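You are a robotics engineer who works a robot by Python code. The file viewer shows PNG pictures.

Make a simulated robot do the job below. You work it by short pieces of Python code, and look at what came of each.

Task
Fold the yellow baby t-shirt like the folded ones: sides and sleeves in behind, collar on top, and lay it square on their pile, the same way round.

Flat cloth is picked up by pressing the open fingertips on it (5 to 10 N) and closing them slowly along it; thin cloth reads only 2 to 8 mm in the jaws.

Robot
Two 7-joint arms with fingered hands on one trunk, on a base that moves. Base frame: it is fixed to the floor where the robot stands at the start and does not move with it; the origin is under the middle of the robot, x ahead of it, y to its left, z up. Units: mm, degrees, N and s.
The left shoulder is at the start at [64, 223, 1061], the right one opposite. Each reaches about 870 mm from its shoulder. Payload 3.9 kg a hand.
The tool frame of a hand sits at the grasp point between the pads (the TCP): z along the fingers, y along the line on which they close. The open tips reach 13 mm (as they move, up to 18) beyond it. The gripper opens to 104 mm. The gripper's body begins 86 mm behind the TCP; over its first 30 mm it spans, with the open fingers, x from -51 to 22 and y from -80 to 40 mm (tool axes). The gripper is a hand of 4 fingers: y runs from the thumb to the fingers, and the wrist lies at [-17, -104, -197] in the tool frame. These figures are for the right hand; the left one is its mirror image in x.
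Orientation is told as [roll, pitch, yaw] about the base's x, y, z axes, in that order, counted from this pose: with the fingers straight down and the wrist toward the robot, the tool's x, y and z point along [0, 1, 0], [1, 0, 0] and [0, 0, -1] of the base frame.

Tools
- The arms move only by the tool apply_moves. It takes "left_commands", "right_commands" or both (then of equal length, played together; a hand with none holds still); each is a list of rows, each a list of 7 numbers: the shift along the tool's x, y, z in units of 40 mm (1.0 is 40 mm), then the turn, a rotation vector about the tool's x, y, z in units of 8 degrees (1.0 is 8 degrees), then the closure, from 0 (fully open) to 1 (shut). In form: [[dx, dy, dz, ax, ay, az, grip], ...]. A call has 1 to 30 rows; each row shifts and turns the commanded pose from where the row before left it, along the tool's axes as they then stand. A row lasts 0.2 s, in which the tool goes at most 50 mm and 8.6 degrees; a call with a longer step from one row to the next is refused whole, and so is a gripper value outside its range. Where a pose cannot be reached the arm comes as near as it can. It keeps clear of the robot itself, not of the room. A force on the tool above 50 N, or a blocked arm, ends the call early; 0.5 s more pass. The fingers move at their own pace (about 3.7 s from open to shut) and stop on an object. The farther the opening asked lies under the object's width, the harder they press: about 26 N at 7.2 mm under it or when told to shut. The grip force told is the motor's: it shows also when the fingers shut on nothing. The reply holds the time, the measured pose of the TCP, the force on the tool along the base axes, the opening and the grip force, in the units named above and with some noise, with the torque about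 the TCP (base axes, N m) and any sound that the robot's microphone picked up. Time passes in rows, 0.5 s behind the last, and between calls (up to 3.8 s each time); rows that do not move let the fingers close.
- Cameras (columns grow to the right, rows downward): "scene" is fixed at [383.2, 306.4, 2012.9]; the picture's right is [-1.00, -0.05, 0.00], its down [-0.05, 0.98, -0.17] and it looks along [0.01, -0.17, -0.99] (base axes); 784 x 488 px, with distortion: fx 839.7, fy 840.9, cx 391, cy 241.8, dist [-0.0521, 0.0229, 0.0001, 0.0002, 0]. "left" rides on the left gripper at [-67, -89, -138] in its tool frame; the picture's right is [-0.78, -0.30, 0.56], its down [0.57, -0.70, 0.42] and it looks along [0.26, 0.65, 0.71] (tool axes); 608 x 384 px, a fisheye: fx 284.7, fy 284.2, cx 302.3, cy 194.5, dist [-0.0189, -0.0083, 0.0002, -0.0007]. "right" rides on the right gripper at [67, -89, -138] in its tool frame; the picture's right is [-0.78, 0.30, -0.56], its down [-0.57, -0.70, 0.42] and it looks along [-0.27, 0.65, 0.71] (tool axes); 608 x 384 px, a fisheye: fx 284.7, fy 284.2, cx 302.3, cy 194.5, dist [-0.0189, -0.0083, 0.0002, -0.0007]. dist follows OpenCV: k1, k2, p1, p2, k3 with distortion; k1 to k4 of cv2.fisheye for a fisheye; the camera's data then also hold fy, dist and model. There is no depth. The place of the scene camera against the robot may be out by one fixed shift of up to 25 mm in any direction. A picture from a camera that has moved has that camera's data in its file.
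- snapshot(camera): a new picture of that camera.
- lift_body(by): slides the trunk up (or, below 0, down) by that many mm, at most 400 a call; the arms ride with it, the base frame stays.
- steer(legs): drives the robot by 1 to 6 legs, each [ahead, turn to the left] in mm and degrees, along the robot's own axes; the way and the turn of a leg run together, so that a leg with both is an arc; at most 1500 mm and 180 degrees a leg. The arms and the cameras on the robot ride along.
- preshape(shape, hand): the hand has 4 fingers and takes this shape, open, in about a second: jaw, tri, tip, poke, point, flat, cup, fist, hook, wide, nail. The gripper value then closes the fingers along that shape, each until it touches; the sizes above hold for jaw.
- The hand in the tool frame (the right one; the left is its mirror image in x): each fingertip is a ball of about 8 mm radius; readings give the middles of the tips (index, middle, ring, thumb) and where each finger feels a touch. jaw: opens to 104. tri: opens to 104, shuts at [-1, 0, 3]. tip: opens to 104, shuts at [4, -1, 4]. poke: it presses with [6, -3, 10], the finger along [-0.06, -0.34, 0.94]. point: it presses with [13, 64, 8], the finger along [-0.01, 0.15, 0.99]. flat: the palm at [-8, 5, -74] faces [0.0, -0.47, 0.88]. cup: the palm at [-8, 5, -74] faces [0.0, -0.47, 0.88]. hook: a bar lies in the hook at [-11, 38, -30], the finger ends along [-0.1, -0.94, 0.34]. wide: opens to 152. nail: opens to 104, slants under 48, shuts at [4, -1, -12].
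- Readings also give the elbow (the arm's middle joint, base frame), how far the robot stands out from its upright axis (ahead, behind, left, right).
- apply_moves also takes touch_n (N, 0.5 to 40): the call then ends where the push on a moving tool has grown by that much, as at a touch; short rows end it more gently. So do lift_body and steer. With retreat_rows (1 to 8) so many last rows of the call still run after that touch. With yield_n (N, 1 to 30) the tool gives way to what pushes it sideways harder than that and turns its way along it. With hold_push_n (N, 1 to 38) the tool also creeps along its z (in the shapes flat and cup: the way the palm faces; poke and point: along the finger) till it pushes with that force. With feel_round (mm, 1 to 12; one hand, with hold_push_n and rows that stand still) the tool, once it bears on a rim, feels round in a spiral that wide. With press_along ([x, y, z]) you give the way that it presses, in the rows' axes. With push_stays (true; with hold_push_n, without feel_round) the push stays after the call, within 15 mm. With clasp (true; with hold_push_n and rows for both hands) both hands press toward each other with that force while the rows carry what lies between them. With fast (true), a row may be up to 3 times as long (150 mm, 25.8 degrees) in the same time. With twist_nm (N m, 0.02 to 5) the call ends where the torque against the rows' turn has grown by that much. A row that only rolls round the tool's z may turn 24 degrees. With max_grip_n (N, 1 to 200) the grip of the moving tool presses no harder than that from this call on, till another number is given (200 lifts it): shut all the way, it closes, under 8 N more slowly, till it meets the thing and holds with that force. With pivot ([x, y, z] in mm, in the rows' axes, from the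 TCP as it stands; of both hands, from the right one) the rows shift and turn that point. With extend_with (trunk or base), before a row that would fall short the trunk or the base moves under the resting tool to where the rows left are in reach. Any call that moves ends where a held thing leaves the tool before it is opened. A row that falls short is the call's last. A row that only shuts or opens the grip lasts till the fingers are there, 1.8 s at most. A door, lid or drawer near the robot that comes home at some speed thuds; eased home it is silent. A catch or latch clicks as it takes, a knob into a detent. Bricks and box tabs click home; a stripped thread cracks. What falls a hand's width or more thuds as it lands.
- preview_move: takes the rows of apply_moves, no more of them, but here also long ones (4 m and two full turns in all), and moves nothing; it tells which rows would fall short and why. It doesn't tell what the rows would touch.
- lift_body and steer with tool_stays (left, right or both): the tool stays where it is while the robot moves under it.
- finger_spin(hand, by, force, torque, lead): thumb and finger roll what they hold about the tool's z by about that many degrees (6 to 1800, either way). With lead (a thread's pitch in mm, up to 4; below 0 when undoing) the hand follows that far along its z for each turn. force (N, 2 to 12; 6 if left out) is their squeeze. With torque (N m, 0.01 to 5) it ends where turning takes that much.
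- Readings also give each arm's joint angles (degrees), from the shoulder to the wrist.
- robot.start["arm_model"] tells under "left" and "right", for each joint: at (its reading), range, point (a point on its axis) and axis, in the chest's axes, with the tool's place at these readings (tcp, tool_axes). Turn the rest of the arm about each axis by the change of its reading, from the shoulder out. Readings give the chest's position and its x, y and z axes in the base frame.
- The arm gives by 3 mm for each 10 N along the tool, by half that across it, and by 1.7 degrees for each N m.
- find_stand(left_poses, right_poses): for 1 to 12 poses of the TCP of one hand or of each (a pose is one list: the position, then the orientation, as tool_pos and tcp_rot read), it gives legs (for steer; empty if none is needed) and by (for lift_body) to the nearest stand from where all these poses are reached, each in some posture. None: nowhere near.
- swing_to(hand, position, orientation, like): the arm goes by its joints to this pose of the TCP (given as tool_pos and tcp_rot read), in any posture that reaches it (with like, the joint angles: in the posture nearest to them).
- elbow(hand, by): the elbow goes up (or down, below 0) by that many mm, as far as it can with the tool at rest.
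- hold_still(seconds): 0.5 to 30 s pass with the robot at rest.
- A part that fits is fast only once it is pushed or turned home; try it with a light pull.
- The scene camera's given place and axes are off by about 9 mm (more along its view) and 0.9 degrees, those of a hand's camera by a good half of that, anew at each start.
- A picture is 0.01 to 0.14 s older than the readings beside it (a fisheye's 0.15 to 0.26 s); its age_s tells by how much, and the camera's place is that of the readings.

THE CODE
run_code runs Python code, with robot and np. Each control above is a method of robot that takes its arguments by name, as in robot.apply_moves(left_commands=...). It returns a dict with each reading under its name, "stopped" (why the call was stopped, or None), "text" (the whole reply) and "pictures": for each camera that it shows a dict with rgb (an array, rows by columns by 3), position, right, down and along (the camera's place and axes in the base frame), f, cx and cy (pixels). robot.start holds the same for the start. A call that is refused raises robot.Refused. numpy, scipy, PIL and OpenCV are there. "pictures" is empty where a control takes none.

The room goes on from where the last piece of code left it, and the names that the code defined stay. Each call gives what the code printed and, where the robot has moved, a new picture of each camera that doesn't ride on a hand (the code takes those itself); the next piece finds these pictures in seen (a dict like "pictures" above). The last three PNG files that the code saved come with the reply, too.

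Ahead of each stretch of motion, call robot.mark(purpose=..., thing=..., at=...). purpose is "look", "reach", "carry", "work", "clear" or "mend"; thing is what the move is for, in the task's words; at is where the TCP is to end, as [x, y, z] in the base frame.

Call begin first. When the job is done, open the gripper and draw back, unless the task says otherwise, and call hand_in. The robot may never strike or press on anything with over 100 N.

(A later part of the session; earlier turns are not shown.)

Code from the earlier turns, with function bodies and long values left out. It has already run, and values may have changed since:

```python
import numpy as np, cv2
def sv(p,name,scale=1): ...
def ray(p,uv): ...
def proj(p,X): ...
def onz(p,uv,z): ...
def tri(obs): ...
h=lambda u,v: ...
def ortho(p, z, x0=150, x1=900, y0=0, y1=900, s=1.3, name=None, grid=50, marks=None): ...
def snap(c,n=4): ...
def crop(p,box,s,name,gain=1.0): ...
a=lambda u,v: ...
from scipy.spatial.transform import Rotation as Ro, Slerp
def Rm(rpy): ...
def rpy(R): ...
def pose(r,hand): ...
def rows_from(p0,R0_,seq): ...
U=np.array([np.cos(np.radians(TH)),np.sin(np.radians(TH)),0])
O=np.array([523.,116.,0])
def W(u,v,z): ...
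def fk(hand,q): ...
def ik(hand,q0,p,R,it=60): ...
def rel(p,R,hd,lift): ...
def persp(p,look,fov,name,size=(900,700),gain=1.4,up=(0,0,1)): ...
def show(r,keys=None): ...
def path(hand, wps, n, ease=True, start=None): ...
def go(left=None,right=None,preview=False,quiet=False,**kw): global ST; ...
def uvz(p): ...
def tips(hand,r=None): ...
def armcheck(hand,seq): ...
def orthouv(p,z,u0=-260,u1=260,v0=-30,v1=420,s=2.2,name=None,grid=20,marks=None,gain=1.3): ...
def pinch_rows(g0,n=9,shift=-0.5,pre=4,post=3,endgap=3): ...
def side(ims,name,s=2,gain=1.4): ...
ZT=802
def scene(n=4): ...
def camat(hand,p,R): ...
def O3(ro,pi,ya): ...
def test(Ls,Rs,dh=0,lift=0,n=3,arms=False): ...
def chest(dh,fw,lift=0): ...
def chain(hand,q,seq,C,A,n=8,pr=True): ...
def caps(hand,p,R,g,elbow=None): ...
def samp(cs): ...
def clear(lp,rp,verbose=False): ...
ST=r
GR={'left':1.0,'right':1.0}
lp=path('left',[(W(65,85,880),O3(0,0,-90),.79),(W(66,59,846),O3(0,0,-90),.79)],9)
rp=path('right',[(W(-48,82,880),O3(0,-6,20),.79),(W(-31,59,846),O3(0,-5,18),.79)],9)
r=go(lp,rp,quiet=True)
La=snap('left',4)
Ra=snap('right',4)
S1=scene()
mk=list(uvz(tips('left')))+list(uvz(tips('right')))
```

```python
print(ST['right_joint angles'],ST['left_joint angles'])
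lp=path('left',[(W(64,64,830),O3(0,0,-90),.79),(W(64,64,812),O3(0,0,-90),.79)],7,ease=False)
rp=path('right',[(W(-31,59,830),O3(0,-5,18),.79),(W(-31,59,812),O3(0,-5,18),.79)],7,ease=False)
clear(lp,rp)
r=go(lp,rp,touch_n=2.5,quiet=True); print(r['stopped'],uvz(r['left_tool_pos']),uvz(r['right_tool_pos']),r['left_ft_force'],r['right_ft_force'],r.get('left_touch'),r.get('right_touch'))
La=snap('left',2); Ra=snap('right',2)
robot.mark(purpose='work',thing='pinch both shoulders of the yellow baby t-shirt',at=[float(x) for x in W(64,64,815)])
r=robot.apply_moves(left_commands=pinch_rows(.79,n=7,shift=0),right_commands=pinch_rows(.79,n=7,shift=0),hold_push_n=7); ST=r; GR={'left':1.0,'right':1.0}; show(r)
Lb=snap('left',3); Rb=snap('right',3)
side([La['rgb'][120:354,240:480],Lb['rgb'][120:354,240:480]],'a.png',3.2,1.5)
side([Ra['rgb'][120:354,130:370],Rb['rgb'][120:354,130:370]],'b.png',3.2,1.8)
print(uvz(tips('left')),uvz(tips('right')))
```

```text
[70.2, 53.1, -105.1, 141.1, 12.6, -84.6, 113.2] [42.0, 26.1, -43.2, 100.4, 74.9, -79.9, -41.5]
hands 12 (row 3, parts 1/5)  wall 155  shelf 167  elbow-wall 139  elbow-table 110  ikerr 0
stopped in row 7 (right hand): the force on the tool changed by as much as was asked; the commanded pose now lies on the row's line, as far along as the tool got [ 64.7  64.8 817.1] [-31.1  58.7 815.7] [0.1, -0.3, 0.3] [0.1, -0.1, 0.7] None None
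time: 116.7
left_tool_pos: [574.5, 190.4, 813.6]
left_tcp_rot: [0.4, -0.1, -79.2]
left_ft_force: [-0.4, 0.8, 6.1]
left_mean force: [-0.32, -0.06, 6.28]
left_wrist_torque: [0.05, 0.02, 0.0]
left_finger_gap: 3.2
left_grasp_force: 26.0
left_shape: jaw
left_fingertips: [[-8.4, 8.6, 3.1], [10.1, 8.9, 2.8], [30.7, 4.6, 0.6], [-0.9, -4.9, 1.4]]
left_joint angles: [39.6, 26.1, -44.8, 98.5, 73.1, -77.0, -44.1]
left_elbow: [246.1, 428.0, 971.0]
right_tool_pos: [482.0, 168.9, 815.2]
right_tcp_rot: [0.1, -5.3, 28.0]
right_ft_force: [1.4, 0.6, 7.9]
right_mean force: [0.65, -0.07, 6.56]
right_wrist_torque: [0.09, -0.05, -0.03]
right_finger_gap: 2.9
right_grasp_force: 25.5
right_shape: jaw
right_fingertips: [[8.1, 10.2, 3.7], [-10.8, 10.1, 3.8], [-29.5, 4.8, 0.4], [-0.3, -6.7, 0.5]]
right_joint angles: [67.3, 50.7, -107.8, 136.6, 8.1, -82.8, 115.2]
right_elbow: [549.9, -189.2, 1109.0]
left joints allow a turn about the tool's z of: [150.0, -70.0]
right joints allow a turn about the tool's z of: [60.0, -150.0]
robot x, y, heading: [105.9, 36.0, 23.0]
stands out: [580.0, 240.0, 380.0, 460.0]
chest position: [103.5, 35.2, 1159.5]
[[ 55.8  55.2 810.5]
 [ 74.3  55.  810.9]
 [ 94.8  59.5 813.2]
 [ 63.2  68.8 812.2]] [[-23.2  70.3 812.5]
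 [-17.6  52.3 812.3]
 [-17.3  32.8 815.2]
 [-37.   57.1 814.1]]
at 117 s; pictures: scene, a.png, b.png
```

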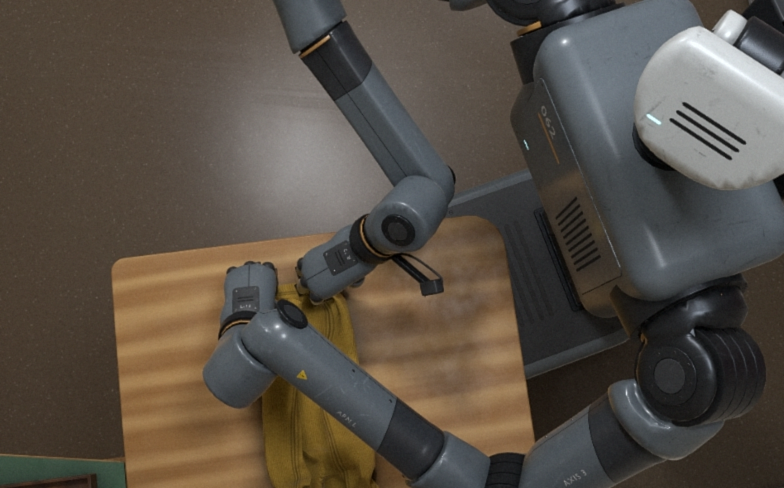

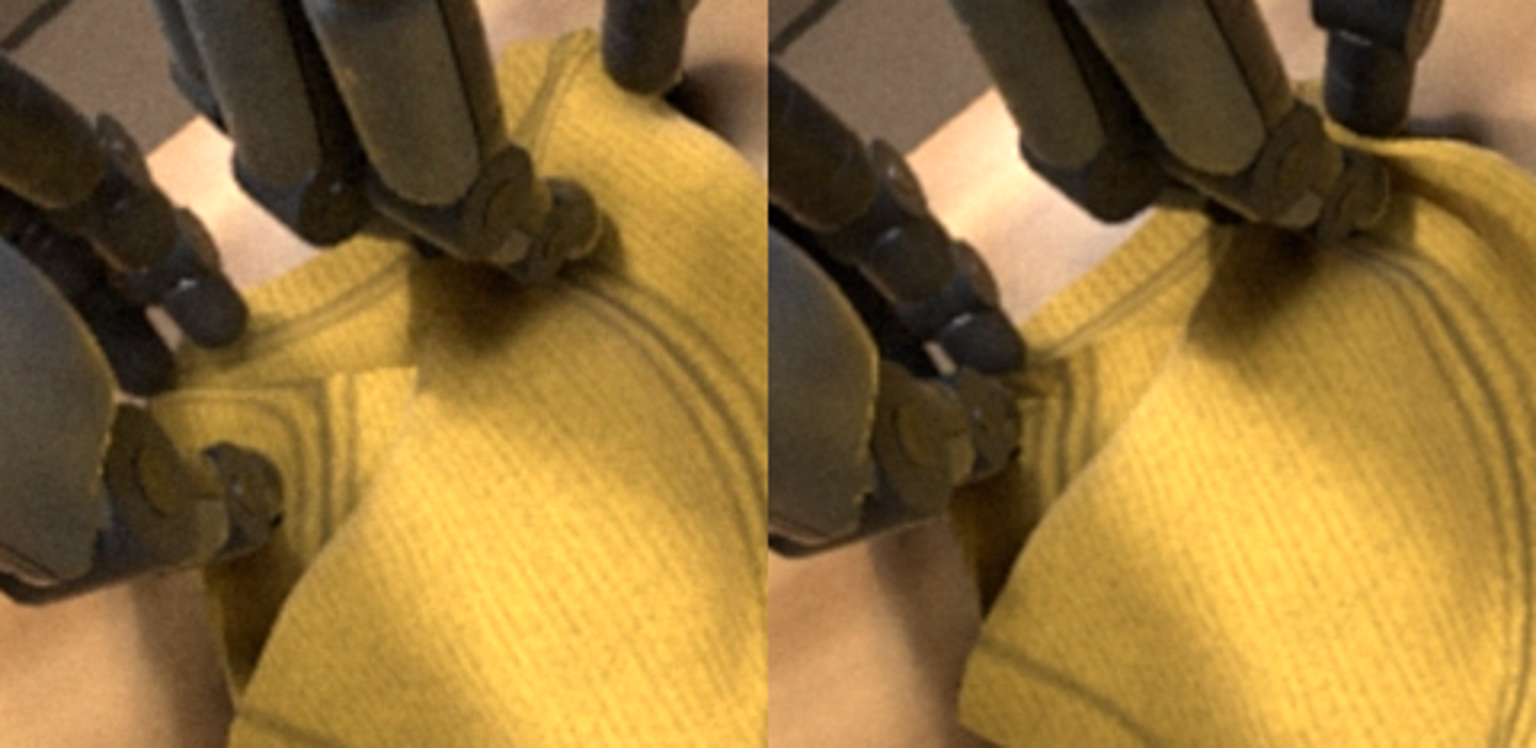

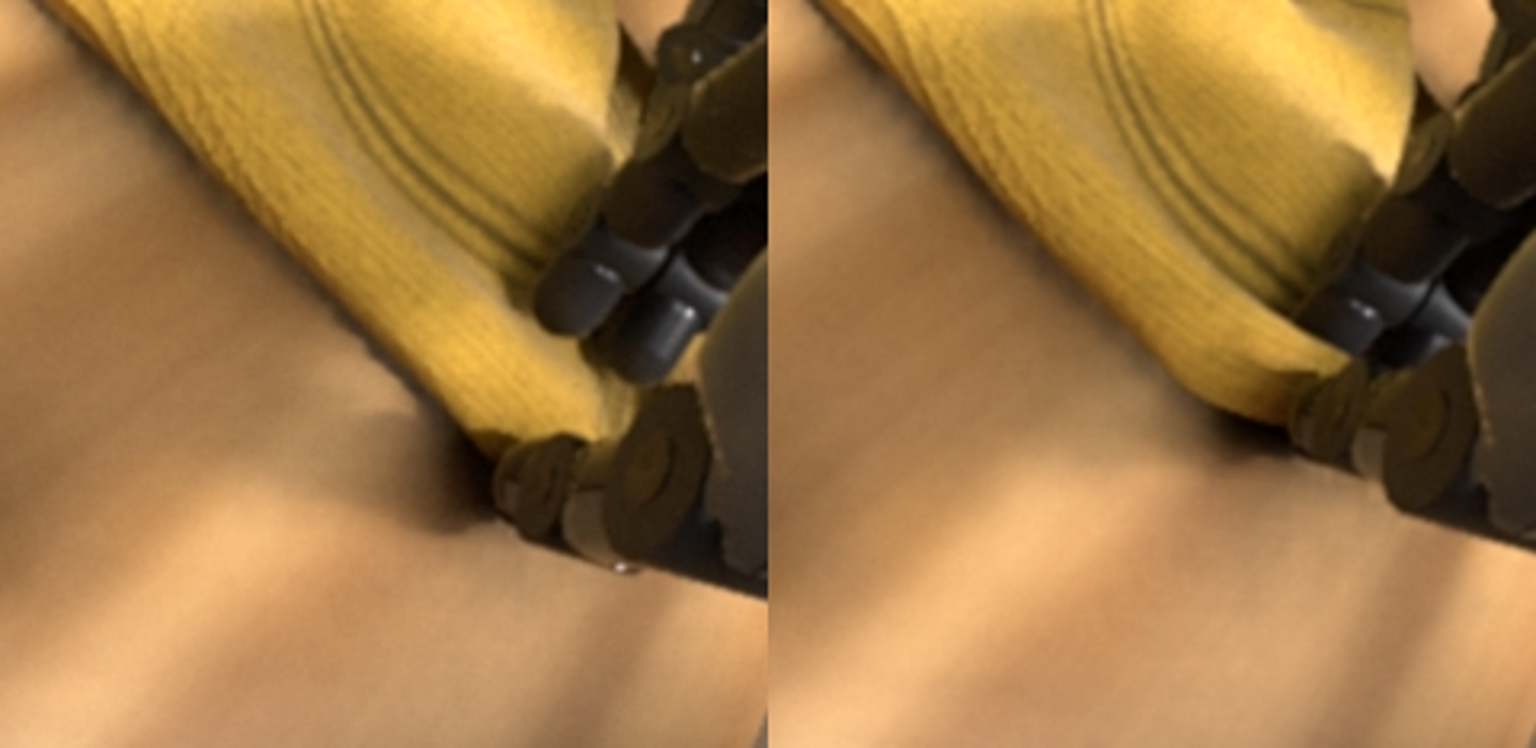

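```python
def RU(a): return Ro.from_rotvec(U*np.radians(a)).as_matrix()   # a<0: wrist leans to +v
print(uvz(O+RU(-20)@np.array([0,0,100.])))
Lw=[(W(66,72,866),O3(0,0,-90),1),(W(68,100,935),O3(0,-4,-90),1),(W(68,130,990),O3(0,-8,-90),1),(W(68,160,965),O3(0,-12,-90),1),(W(68,225,905),O3(0,-18,-90),1),(W(68,265,852),O3(0,-22,-90),1)]
Rw=[(W(-33,68,866),O3(0,-5,18),1),(W(-35,96,935),RU(-4)@O3(0,-5,20),1),(W(-35,126,990),RU(-8)@O3(0,-5,22),1),(W(-35,156,965),RU(-12)@O3(0,-5,22),1),(W(-35,221,905),RU(-18)@O3(0,-5,22),1),(W(-35,261,852),RU(-22)@O3(0,-5,22),1)]
lp=path('left',Lw,24); rp=path('right',Rw,24)
clear(lp,rp); go(lp,rp,preview=True)
robot.mark(purpose='work',thing='fold the collar half of the yellow baby t-shirt over onto the hem',at=[float(x) for x in W(68,265,845)])
lp=path('left',Lw[:1],5); rp=path('right',Rw[:1],5)
r=go(lp,rp,quiet=True); print(r['stopped'],uvz(r['left_tool_pos']),uvz(r['right_tool_pos']),r['left_finger_gap'],r['right_finger_gap'],r['right_joint angles'])
La=snap('left',3); Ra=snap('right',3); sv(La,'a.png',2); sv(Ra,'b.png',2)
```

```text
[-0.  34.2 94. ]
hands 15 (row 0, parts 1/5)  wall 55  shelf 3  elbow-wall 80  elbow-table 112  ikerr 13
every row is in reach
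left_commands max step 23.58040099651618 2.046340731892685
right_commands max step 23.60859870148539 2.038379036585761
None [ 66.1  72.3 862.1] [-33.   67.3 861.6] 3.2 2.5 [71.5, 52.3, -102.6, 142.1, 16.1, -85.9, 112.6]
at 118 s; pictures: scene, a.png, b.png
```

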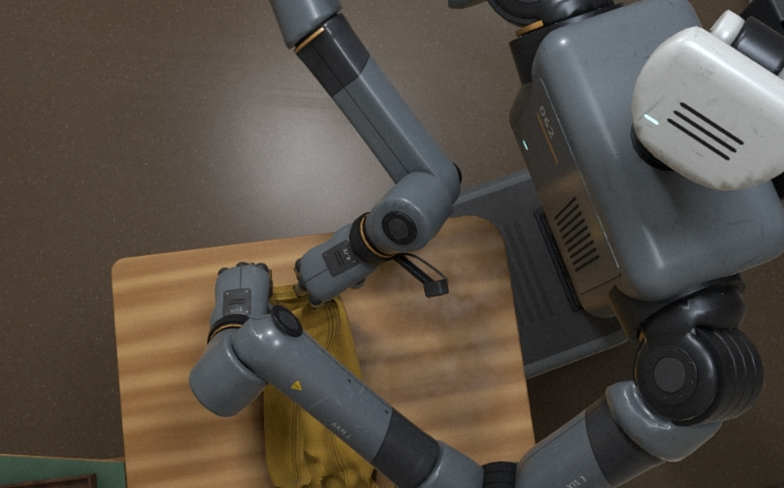

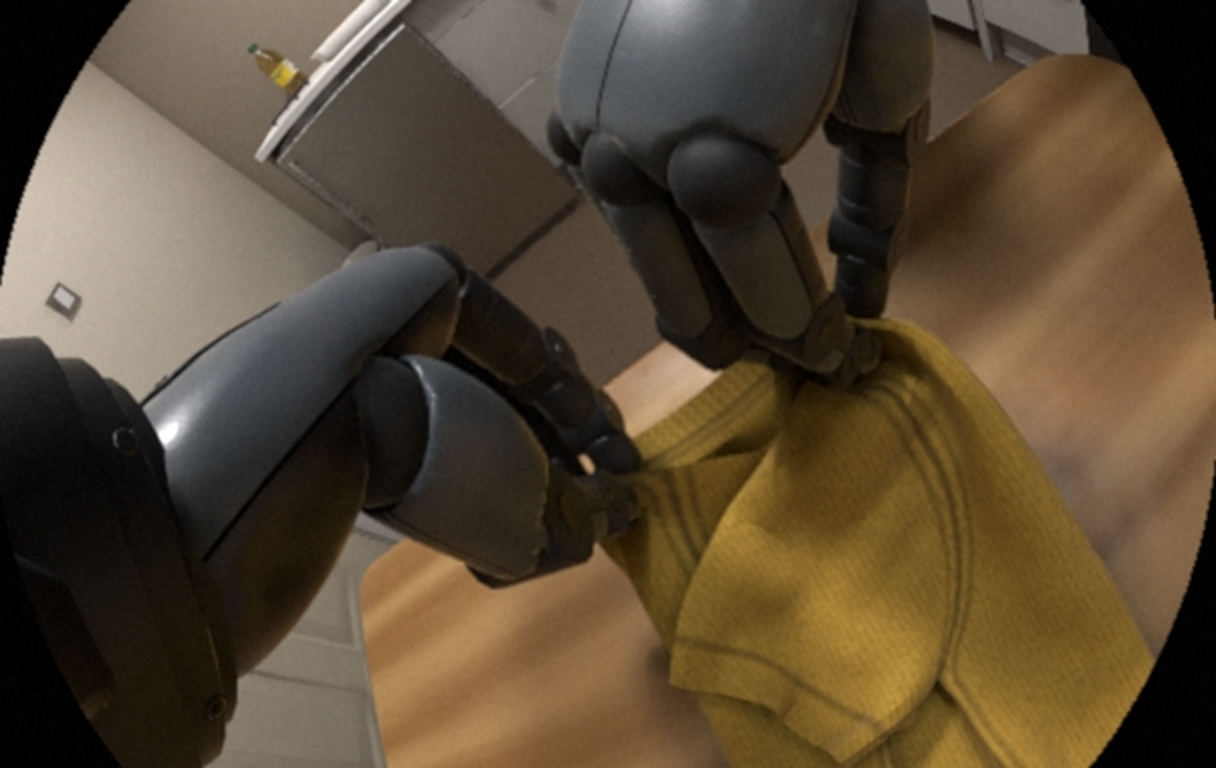

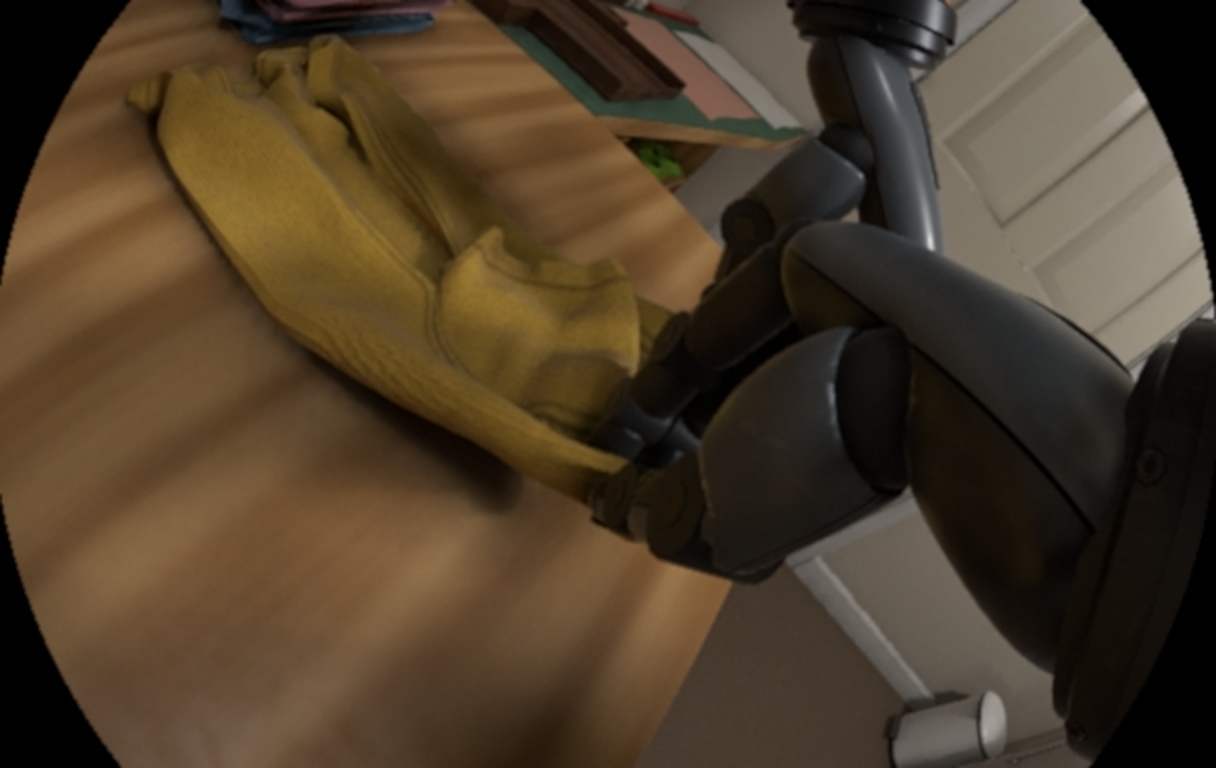

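```python
Lw=[(W(69,98,925),O3(0,-1,-90),1),(W(69,116,972),O3(0,-3,-90),1)]
Rw=[(W(-33,94,925),RU(-2)@O3(0,-5,22),1),(W(-33,112,972),RU(-5)@O3(0,-5,25),1)]
lp=path('left',Lw,8); rp=path('right',Rw,8)
clear(lp,rp); pv=go(lp,rp,preview=True)
assert 'every row' in pv['text']
r=go(lp,rp,quiet=True); print(r['stopped'],uvz(r['left_tool_pos']),uvz(r['right_tool_pos']),r['left_finger_gap'],r['right_finger_gap'],r['right_joint angles'],[l for l in r['text'].split('\n') if 'lean' in l])
La=snap('left',3); Ra=snap('right',3); S1=scene(); sv(La,'a.png',2); sv(Ra,'b.png',2)
orthouv(Ra,812,name='c.png',u0=-120,u1=160,v0=100,v1=420,s=3,gain=1.7)
```

```text
hands 18 (row 0, parts 1/5)  wall 124  shelf 39  elbow-wall 108  elbow-table 127  ikerr 14
every row is in reach
left_commands max step 18.25072600665856 0.6703753435663476
right_commands max step 18.379574822419826 1.4318294564211829
None [ 69.7 115.8 972.4] [-32.2 112.7 972.2] 3.2 2.5 [79.2, 47.4, -80.5, 142.6, 42.7, -94.1, 98.2] []
at 121 s; pictures: scene, a.png, b.png, c.png
```

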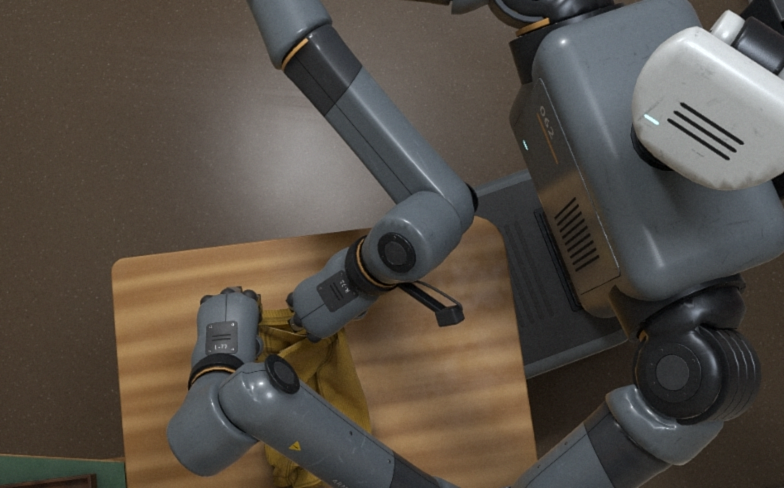

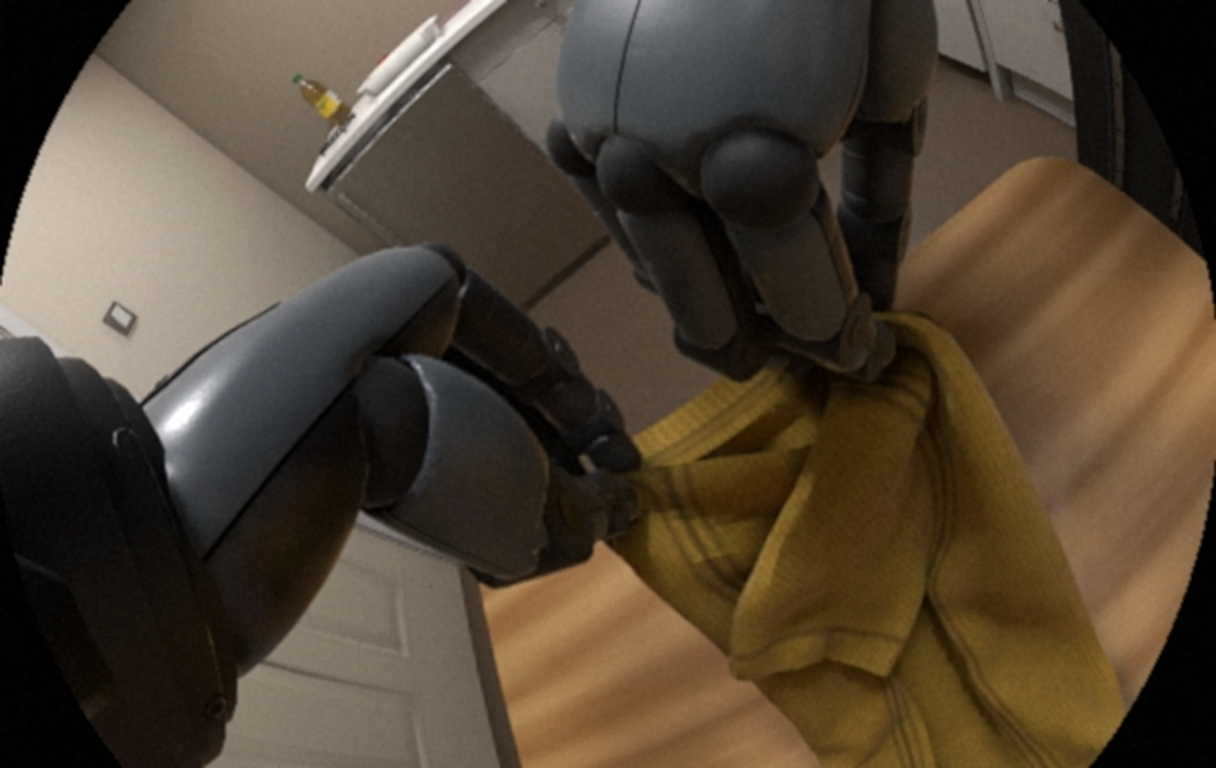

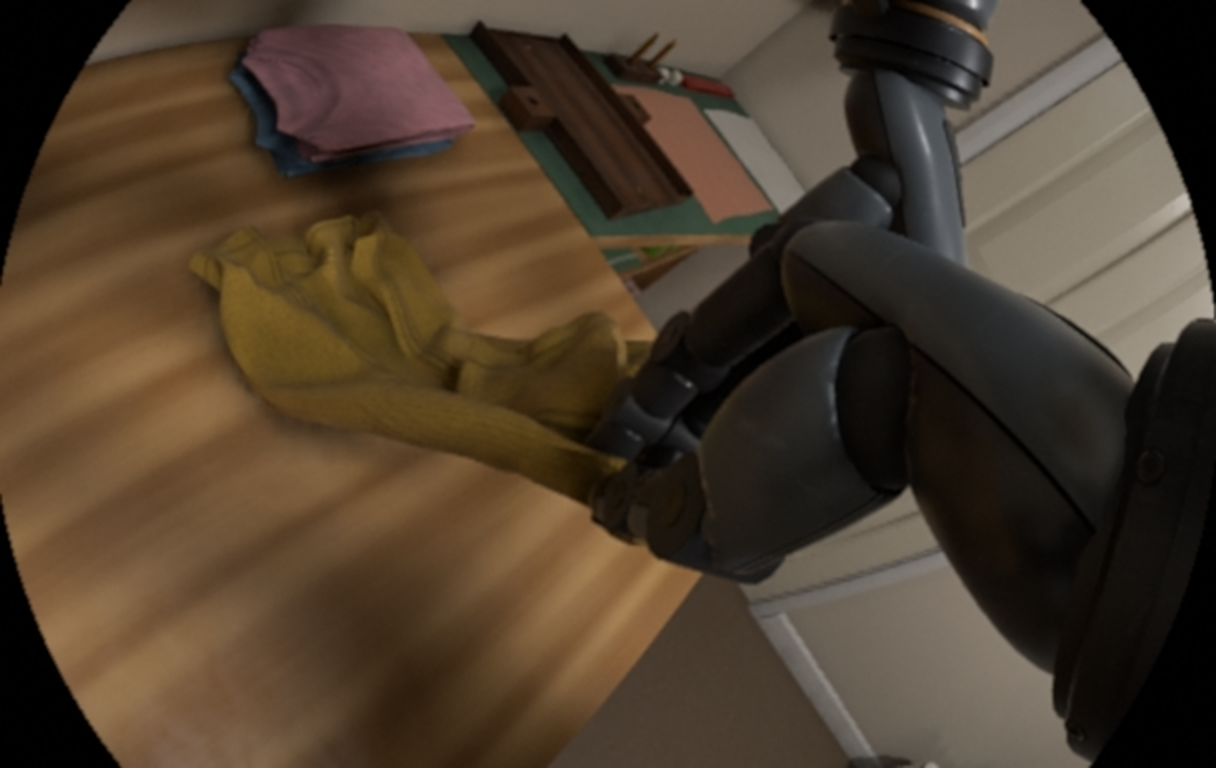

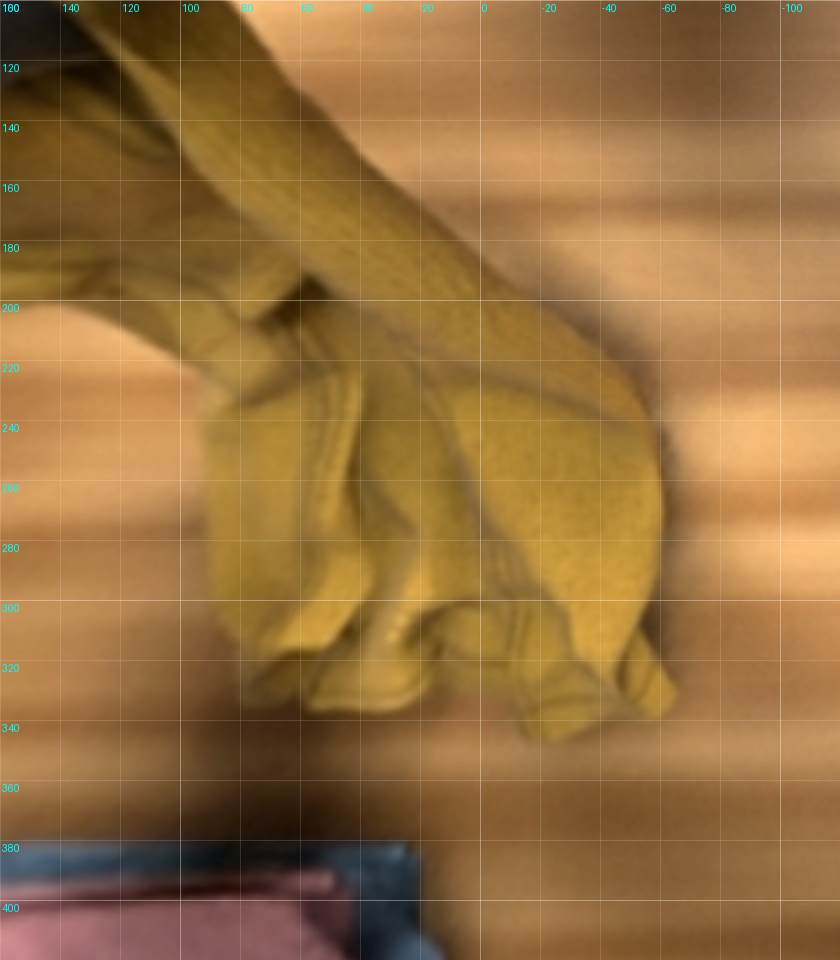

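```python
Lw=[(W(68,150,936),O3(0,-6,-90),1),(W(67,203,920),O3(0,-12,-90),1),(W(66,258,886),O3(0,-18,-90),1),(W(65,296,856),O3(0,-20,-90),1)]
Rw=[(W(-34,146,936),RU(-7)@O3(0,-5,25),1),(W(-35,199,920),RU(-12)@O3(0,-5,25),1),(W(-36,254,886),RU(-18)@O3(0,-5,25),1),(W(-37,292,856),RU(-20)@O3(0,-5,25),1)]
lp=path('left',Lw,15); rp=path('right',Rw,15)
res=clear(lp,rp); pv=go(lp,rp,preview=True)
assert 'every row' in pv['text'] and res[:,0].min()>8 and res[:,3].min()>15 and res[:,4].min()>15
r=go(lp,rp,quiet=True); print(r['stopped'],uvz(r['left_tool_pos']),uvz(r['right_tool_pos']),r['left_finger_gap'],r['right_finger_gap'],uvz(r['left_elbow']),[l for l in r['text'].split('\n') if 'lean' in l])
La=snap('left',4); Ra=snap('right',4); S1=scene(); sv(La,'a.png',2); sv(Ra,'b.png',2)
orthouv(S1,ZT+15,name='c.png',u0=-140,u1=160,v0=60,v1=360,s=3)
```

```text
hands 17 (row 14, parts 16/14)  wall 30  shelf 35  elbow-wall 71  elbow-table 127  ikerr 0
every row is in reach
left_commands max step 18.507223490433276 1.9495106621322587
right_commands max step 18.45310749886948 1.6698144171285982
None [ 63.3 296.5 856. ] [-37.2 291.6 855.1] 3.2 2.5 [-270.5  426.8  988.1] []
at 126 s; pictures: scene, a.png, b.png, c.png
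```

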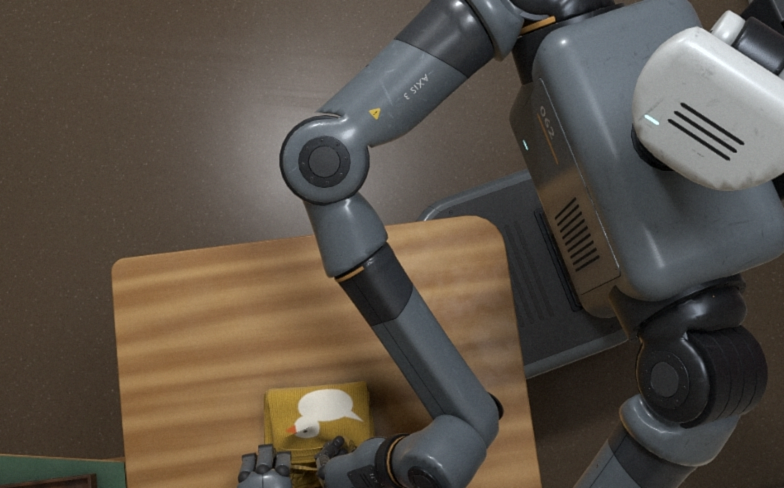

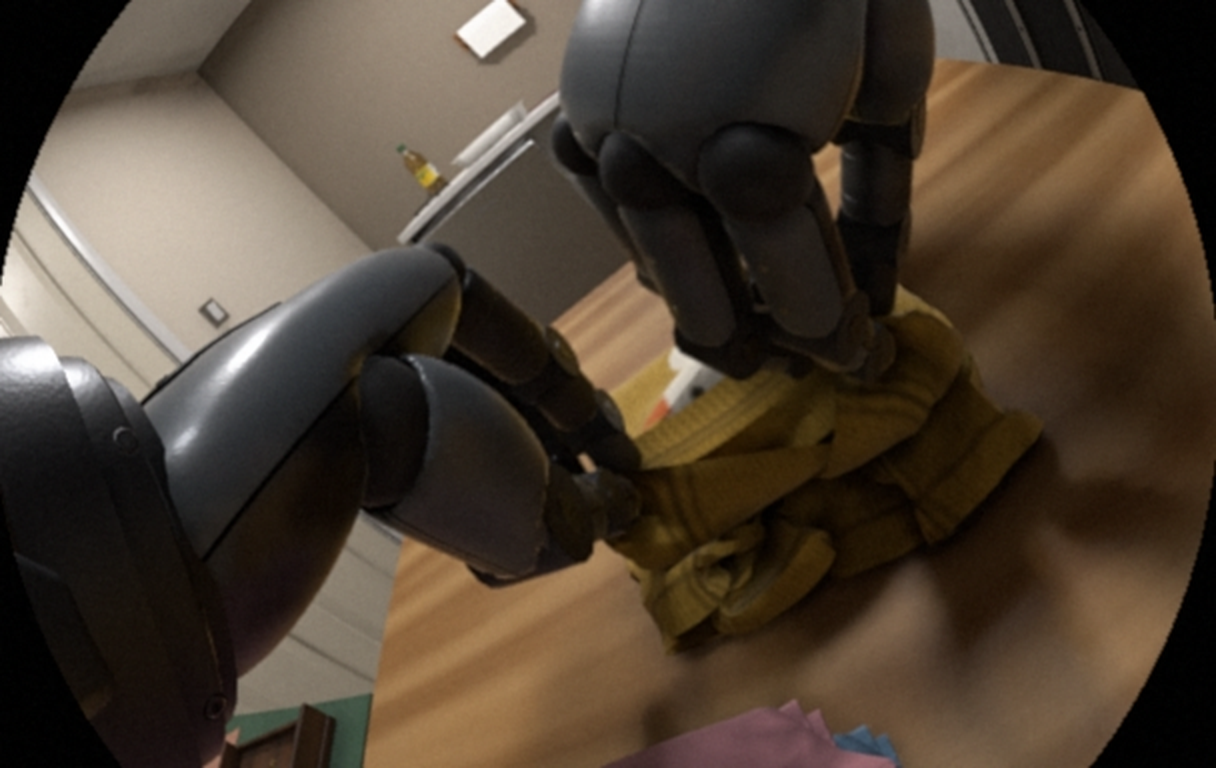

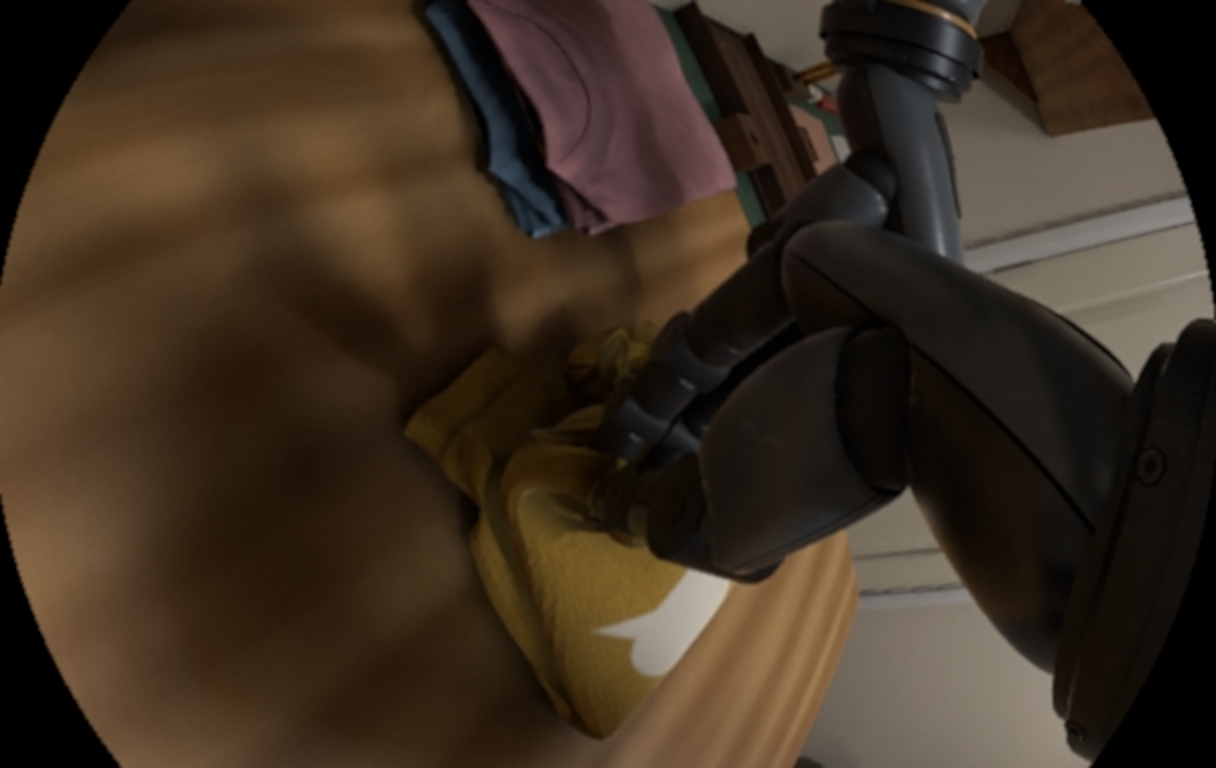

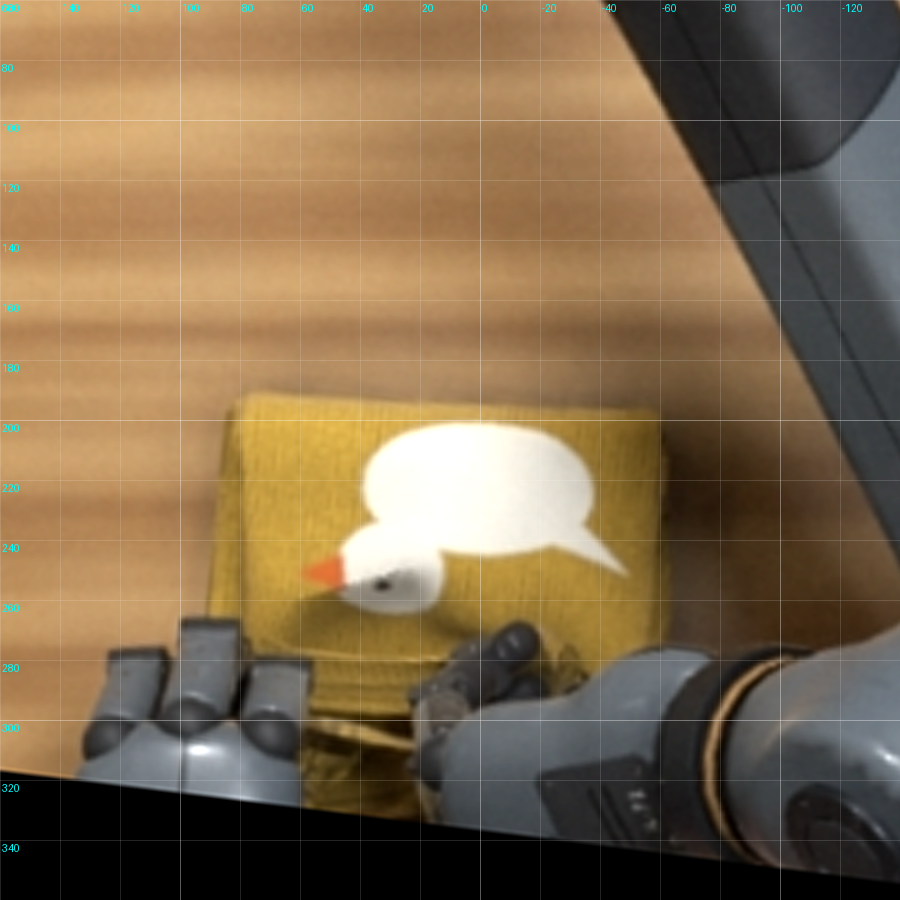

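```python
print('duck tail',*[ (uvz(X),e) for X,e in [tri([(S1,proj(S1,W(-49,252,817))[0]),(Ra,h(593,632))])]])
print('hem near corner',*[ (uvz(X),e) for X,e in [tri([(La,h(1042,428)),(Ra,h(405,432))])]])
lp=path('left',[(W(65,304,845),O3(0,-22,-90),1)],3); rp=path('right',[(W(-38,303,843),RU(-22)@O3(0,-5,25),1)],3)
for g in (0.94,0.88,0.82,0.78,0.78):
    lp.append((W(65,304+(1-g)*20,845+(1-g)*10),O3(0,-22,-90),g)); rp.append((W(-38-(1-g)*20,303+(1-g)*20,843+(1-g)*10),RU(-22)@O3(0,-5,25),g))
res=clear(lp,rp)
assert res[:,0].min()>8 and res[:,3].min()>8
r=go(lp,rp,quiet=True); print(r['stopped'],uvz(r['left_tool_pos']),uvz(r['right_tool_pos']),r['left_ft_force'],r['right_ft_force'],[l for l in r['text'].split('\n') if 'lean' in l])
La=snap('left',4); Ra=snap('right',4); S1=scene()
crop(La,(240,90,560,384),4,'a.png',1.9); crop(Ra,(150,100,420,384),4,'b.png',2.4)
orthouv(S1,ZT+30,name='c.png',u0=-140,u1=160,v0=120,v1=360,s=3.5)
```

```text
duck tail (array([-51.1, 250. , 838.2]), [1.8, 1.8])
hem near corner (array([-64. , 333.2, 807.8]), [1.0, 1.0])
hands 3 (row 6, parts 16/14)  wall 12  shelf 100  elbow-wall 71  elbow-table 125  ikerr 0
Traceback (most recent call last):
  File "code61", line 8, in <module>
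    assert res[:,0].min()>8 and res[:,3].min()>8
           ^^^^^^^^^^^^^^^^^^^^^^^^^^^^^^^^^^^^^
AssertionError
at 126 s; pictures: none, as the robot has not moved
```

```python
lp=path('left',[(W(65,304,845),O3(0,-17,-90),1)],3); rp=path('right',[(W(-38,302,842),RU(-14)@O3(0,-5,27),1)],3)
for g in (0.94,0.88,0.82,0.78,0.78):
    lp.append((W(65,304+(1-g)*20,845+(1-g)*10),O3(0,-17,-90),g)); rp.append((W(-38-(1-g)*20,302+(1-g)*20,842+(1-g)*10),RU(-14)@O3(0,-5,27),g))
res=clear(lp,rp)
assert res[:,0].min()>8 and res[:,3].min()>8
r=go(lp,rp,quiet=True); print(r['stopped'],uvz(r['left_tool_pos']),uvz(r['right_tool_pos']),r['left_ft_force'],r['right_ft_force'],[l for l in r['text'].split('\n') if 'lean' in l])
La=snap('left',4); Ra=snap('right',4); S1=scene()
crop(La,(240,90,560,384),4,'a.png',1.9); crop(Ra,(150,100,420,384),4,'b.png',2.4)
orthouv(S1,ZT+30,name='c.png',u0=-140,u1=160,v0=120,v1=360,s=3.5)
```

```text
hands 20 (row 0, parts 16/14)  wall 26  shelf 103  elbow-wall 69  elbow-table 126  ikerr 0
None [ 66.1 307.9 847.5] [-42.8 306.3 844. ] [0.2, -0.3, -0.1] [-0.3, -0.2, 0.2] []
at 132 s; pictures: scene, a.png, b.png, c.png
```

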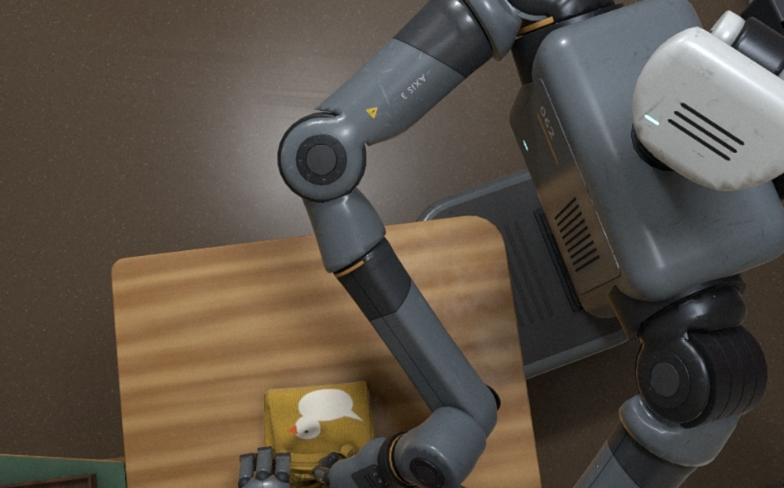

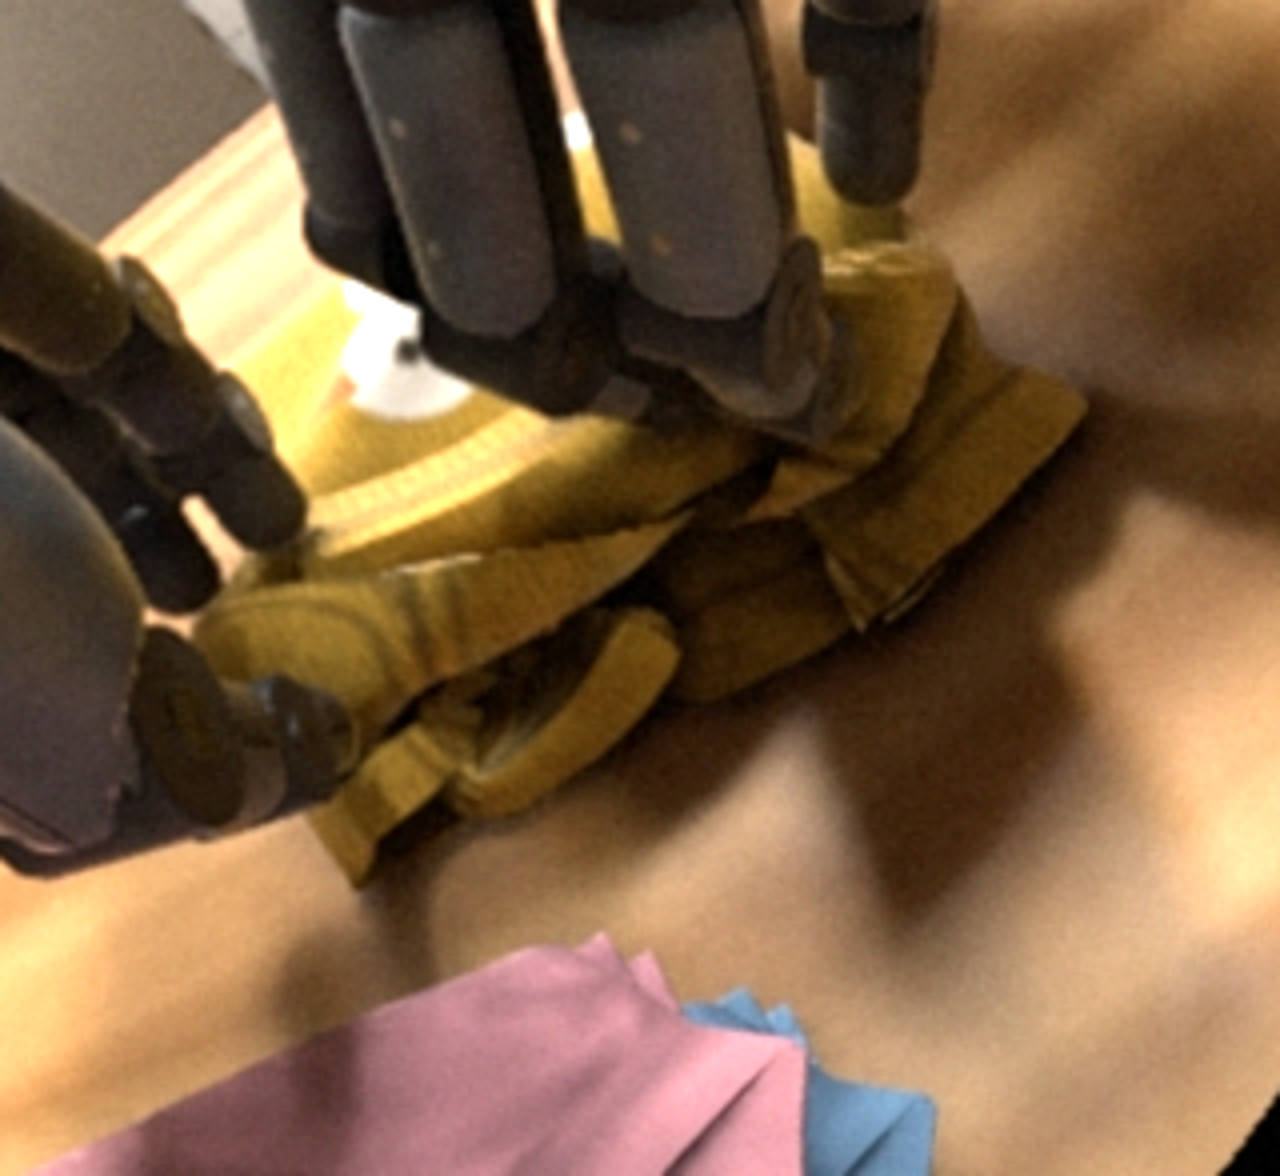

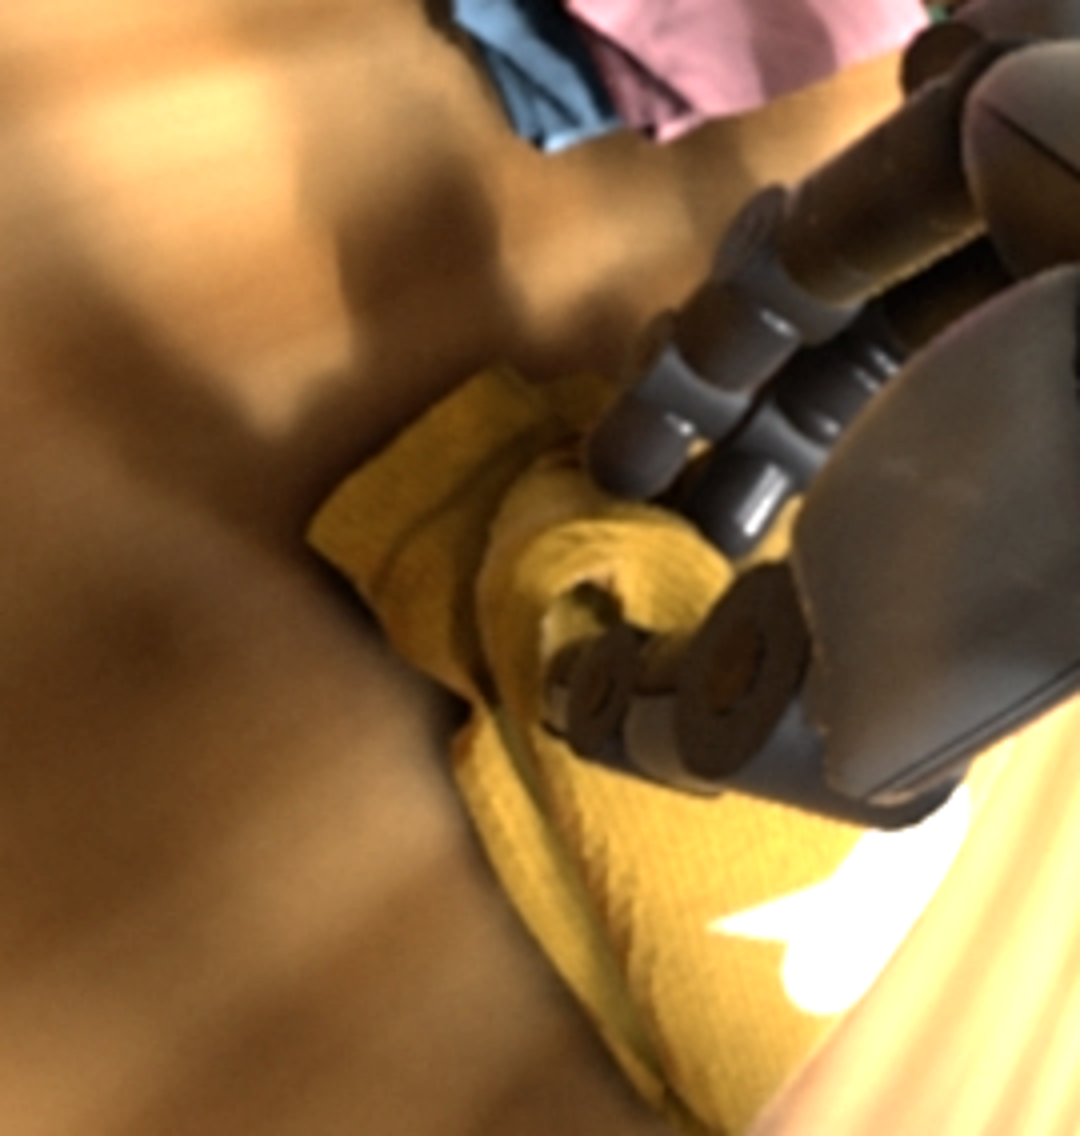

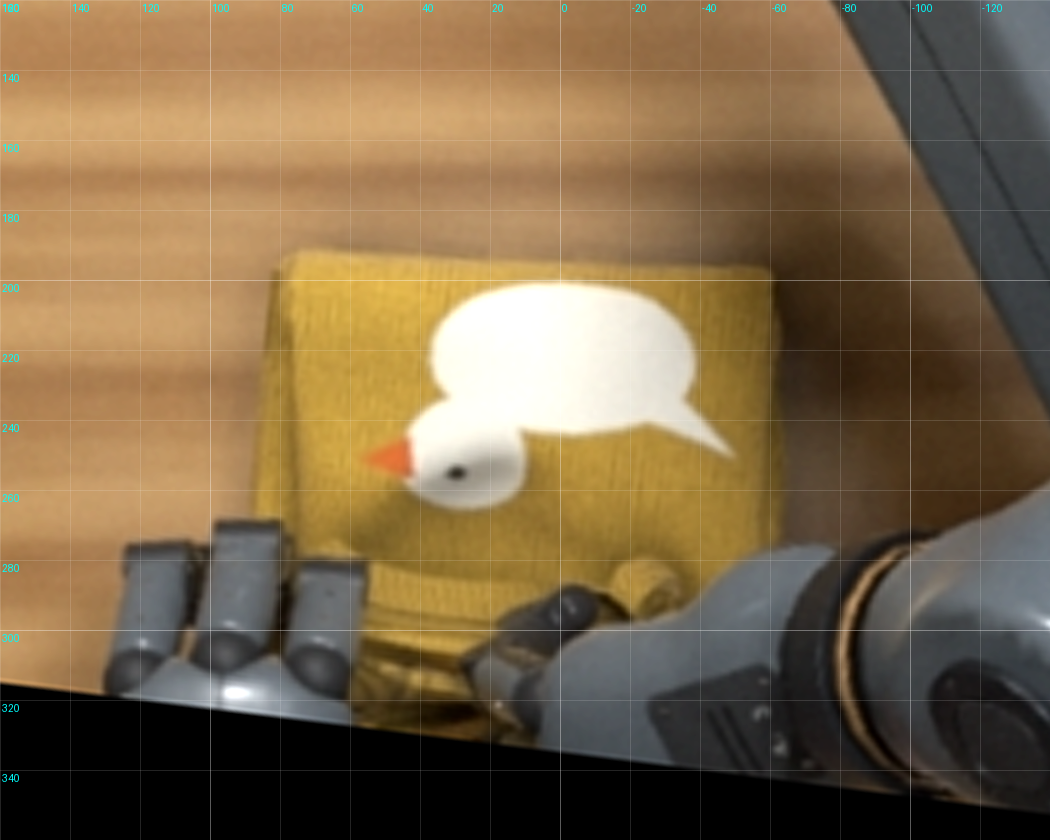

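```python
robot.mark(purpose='work',thing='smooth out the collar of the yellow baby t-shirt',at=[float(x) for x in W(60,345,840)])
lp=path('left',[(W(66,306,878),O3(0,-12,-90),.78),(W(64,255,885),O3(0,0,-90),.9)],9)
rp=path('right',[(W(-46,304,878),RU(-10)@O3(0,-5,30),.78),(W(-40,252,885),O3(0,-3,50),.9)],9)
res=clear(lp,rp)
assert res[:,0].min()>8 and res[:,3].min()>8
r=go(lp,rp,quiet=True); print(r['stopped'],uvz(r['left_tool_pos']),uvz(r['right_tool_pos']),r['left_ft_force'],r['right_ft_force'],[l for l in r['text'].split('\n') if 'lean' in l])
La=snap('left',8); Ra=snap('right',8); S1=scene(6)
crop(La,(260,150,540,384),4.5,'a.png',1.7); crop(Ra,(150,120,400,384),4.5,'b.png',2.2)
orthouv(S1,ZT+35,name='c.png',u0=-140,u1=160,v0=120,v1=360,s=3.5)
```

```text
hands 24 (row 8, parts 9/11)  wall 29  shelf 66  elbow-wall 60  elbow-table 132  ikerr 0
None [ 63.6 255.2 884.7] [-40.2 251.9 884.7] [0.2, -0.1, 0.1] [0.0, 0.1, 0.0] []
at 134 s; pictures: scene, a.png, b.png, c.png
```

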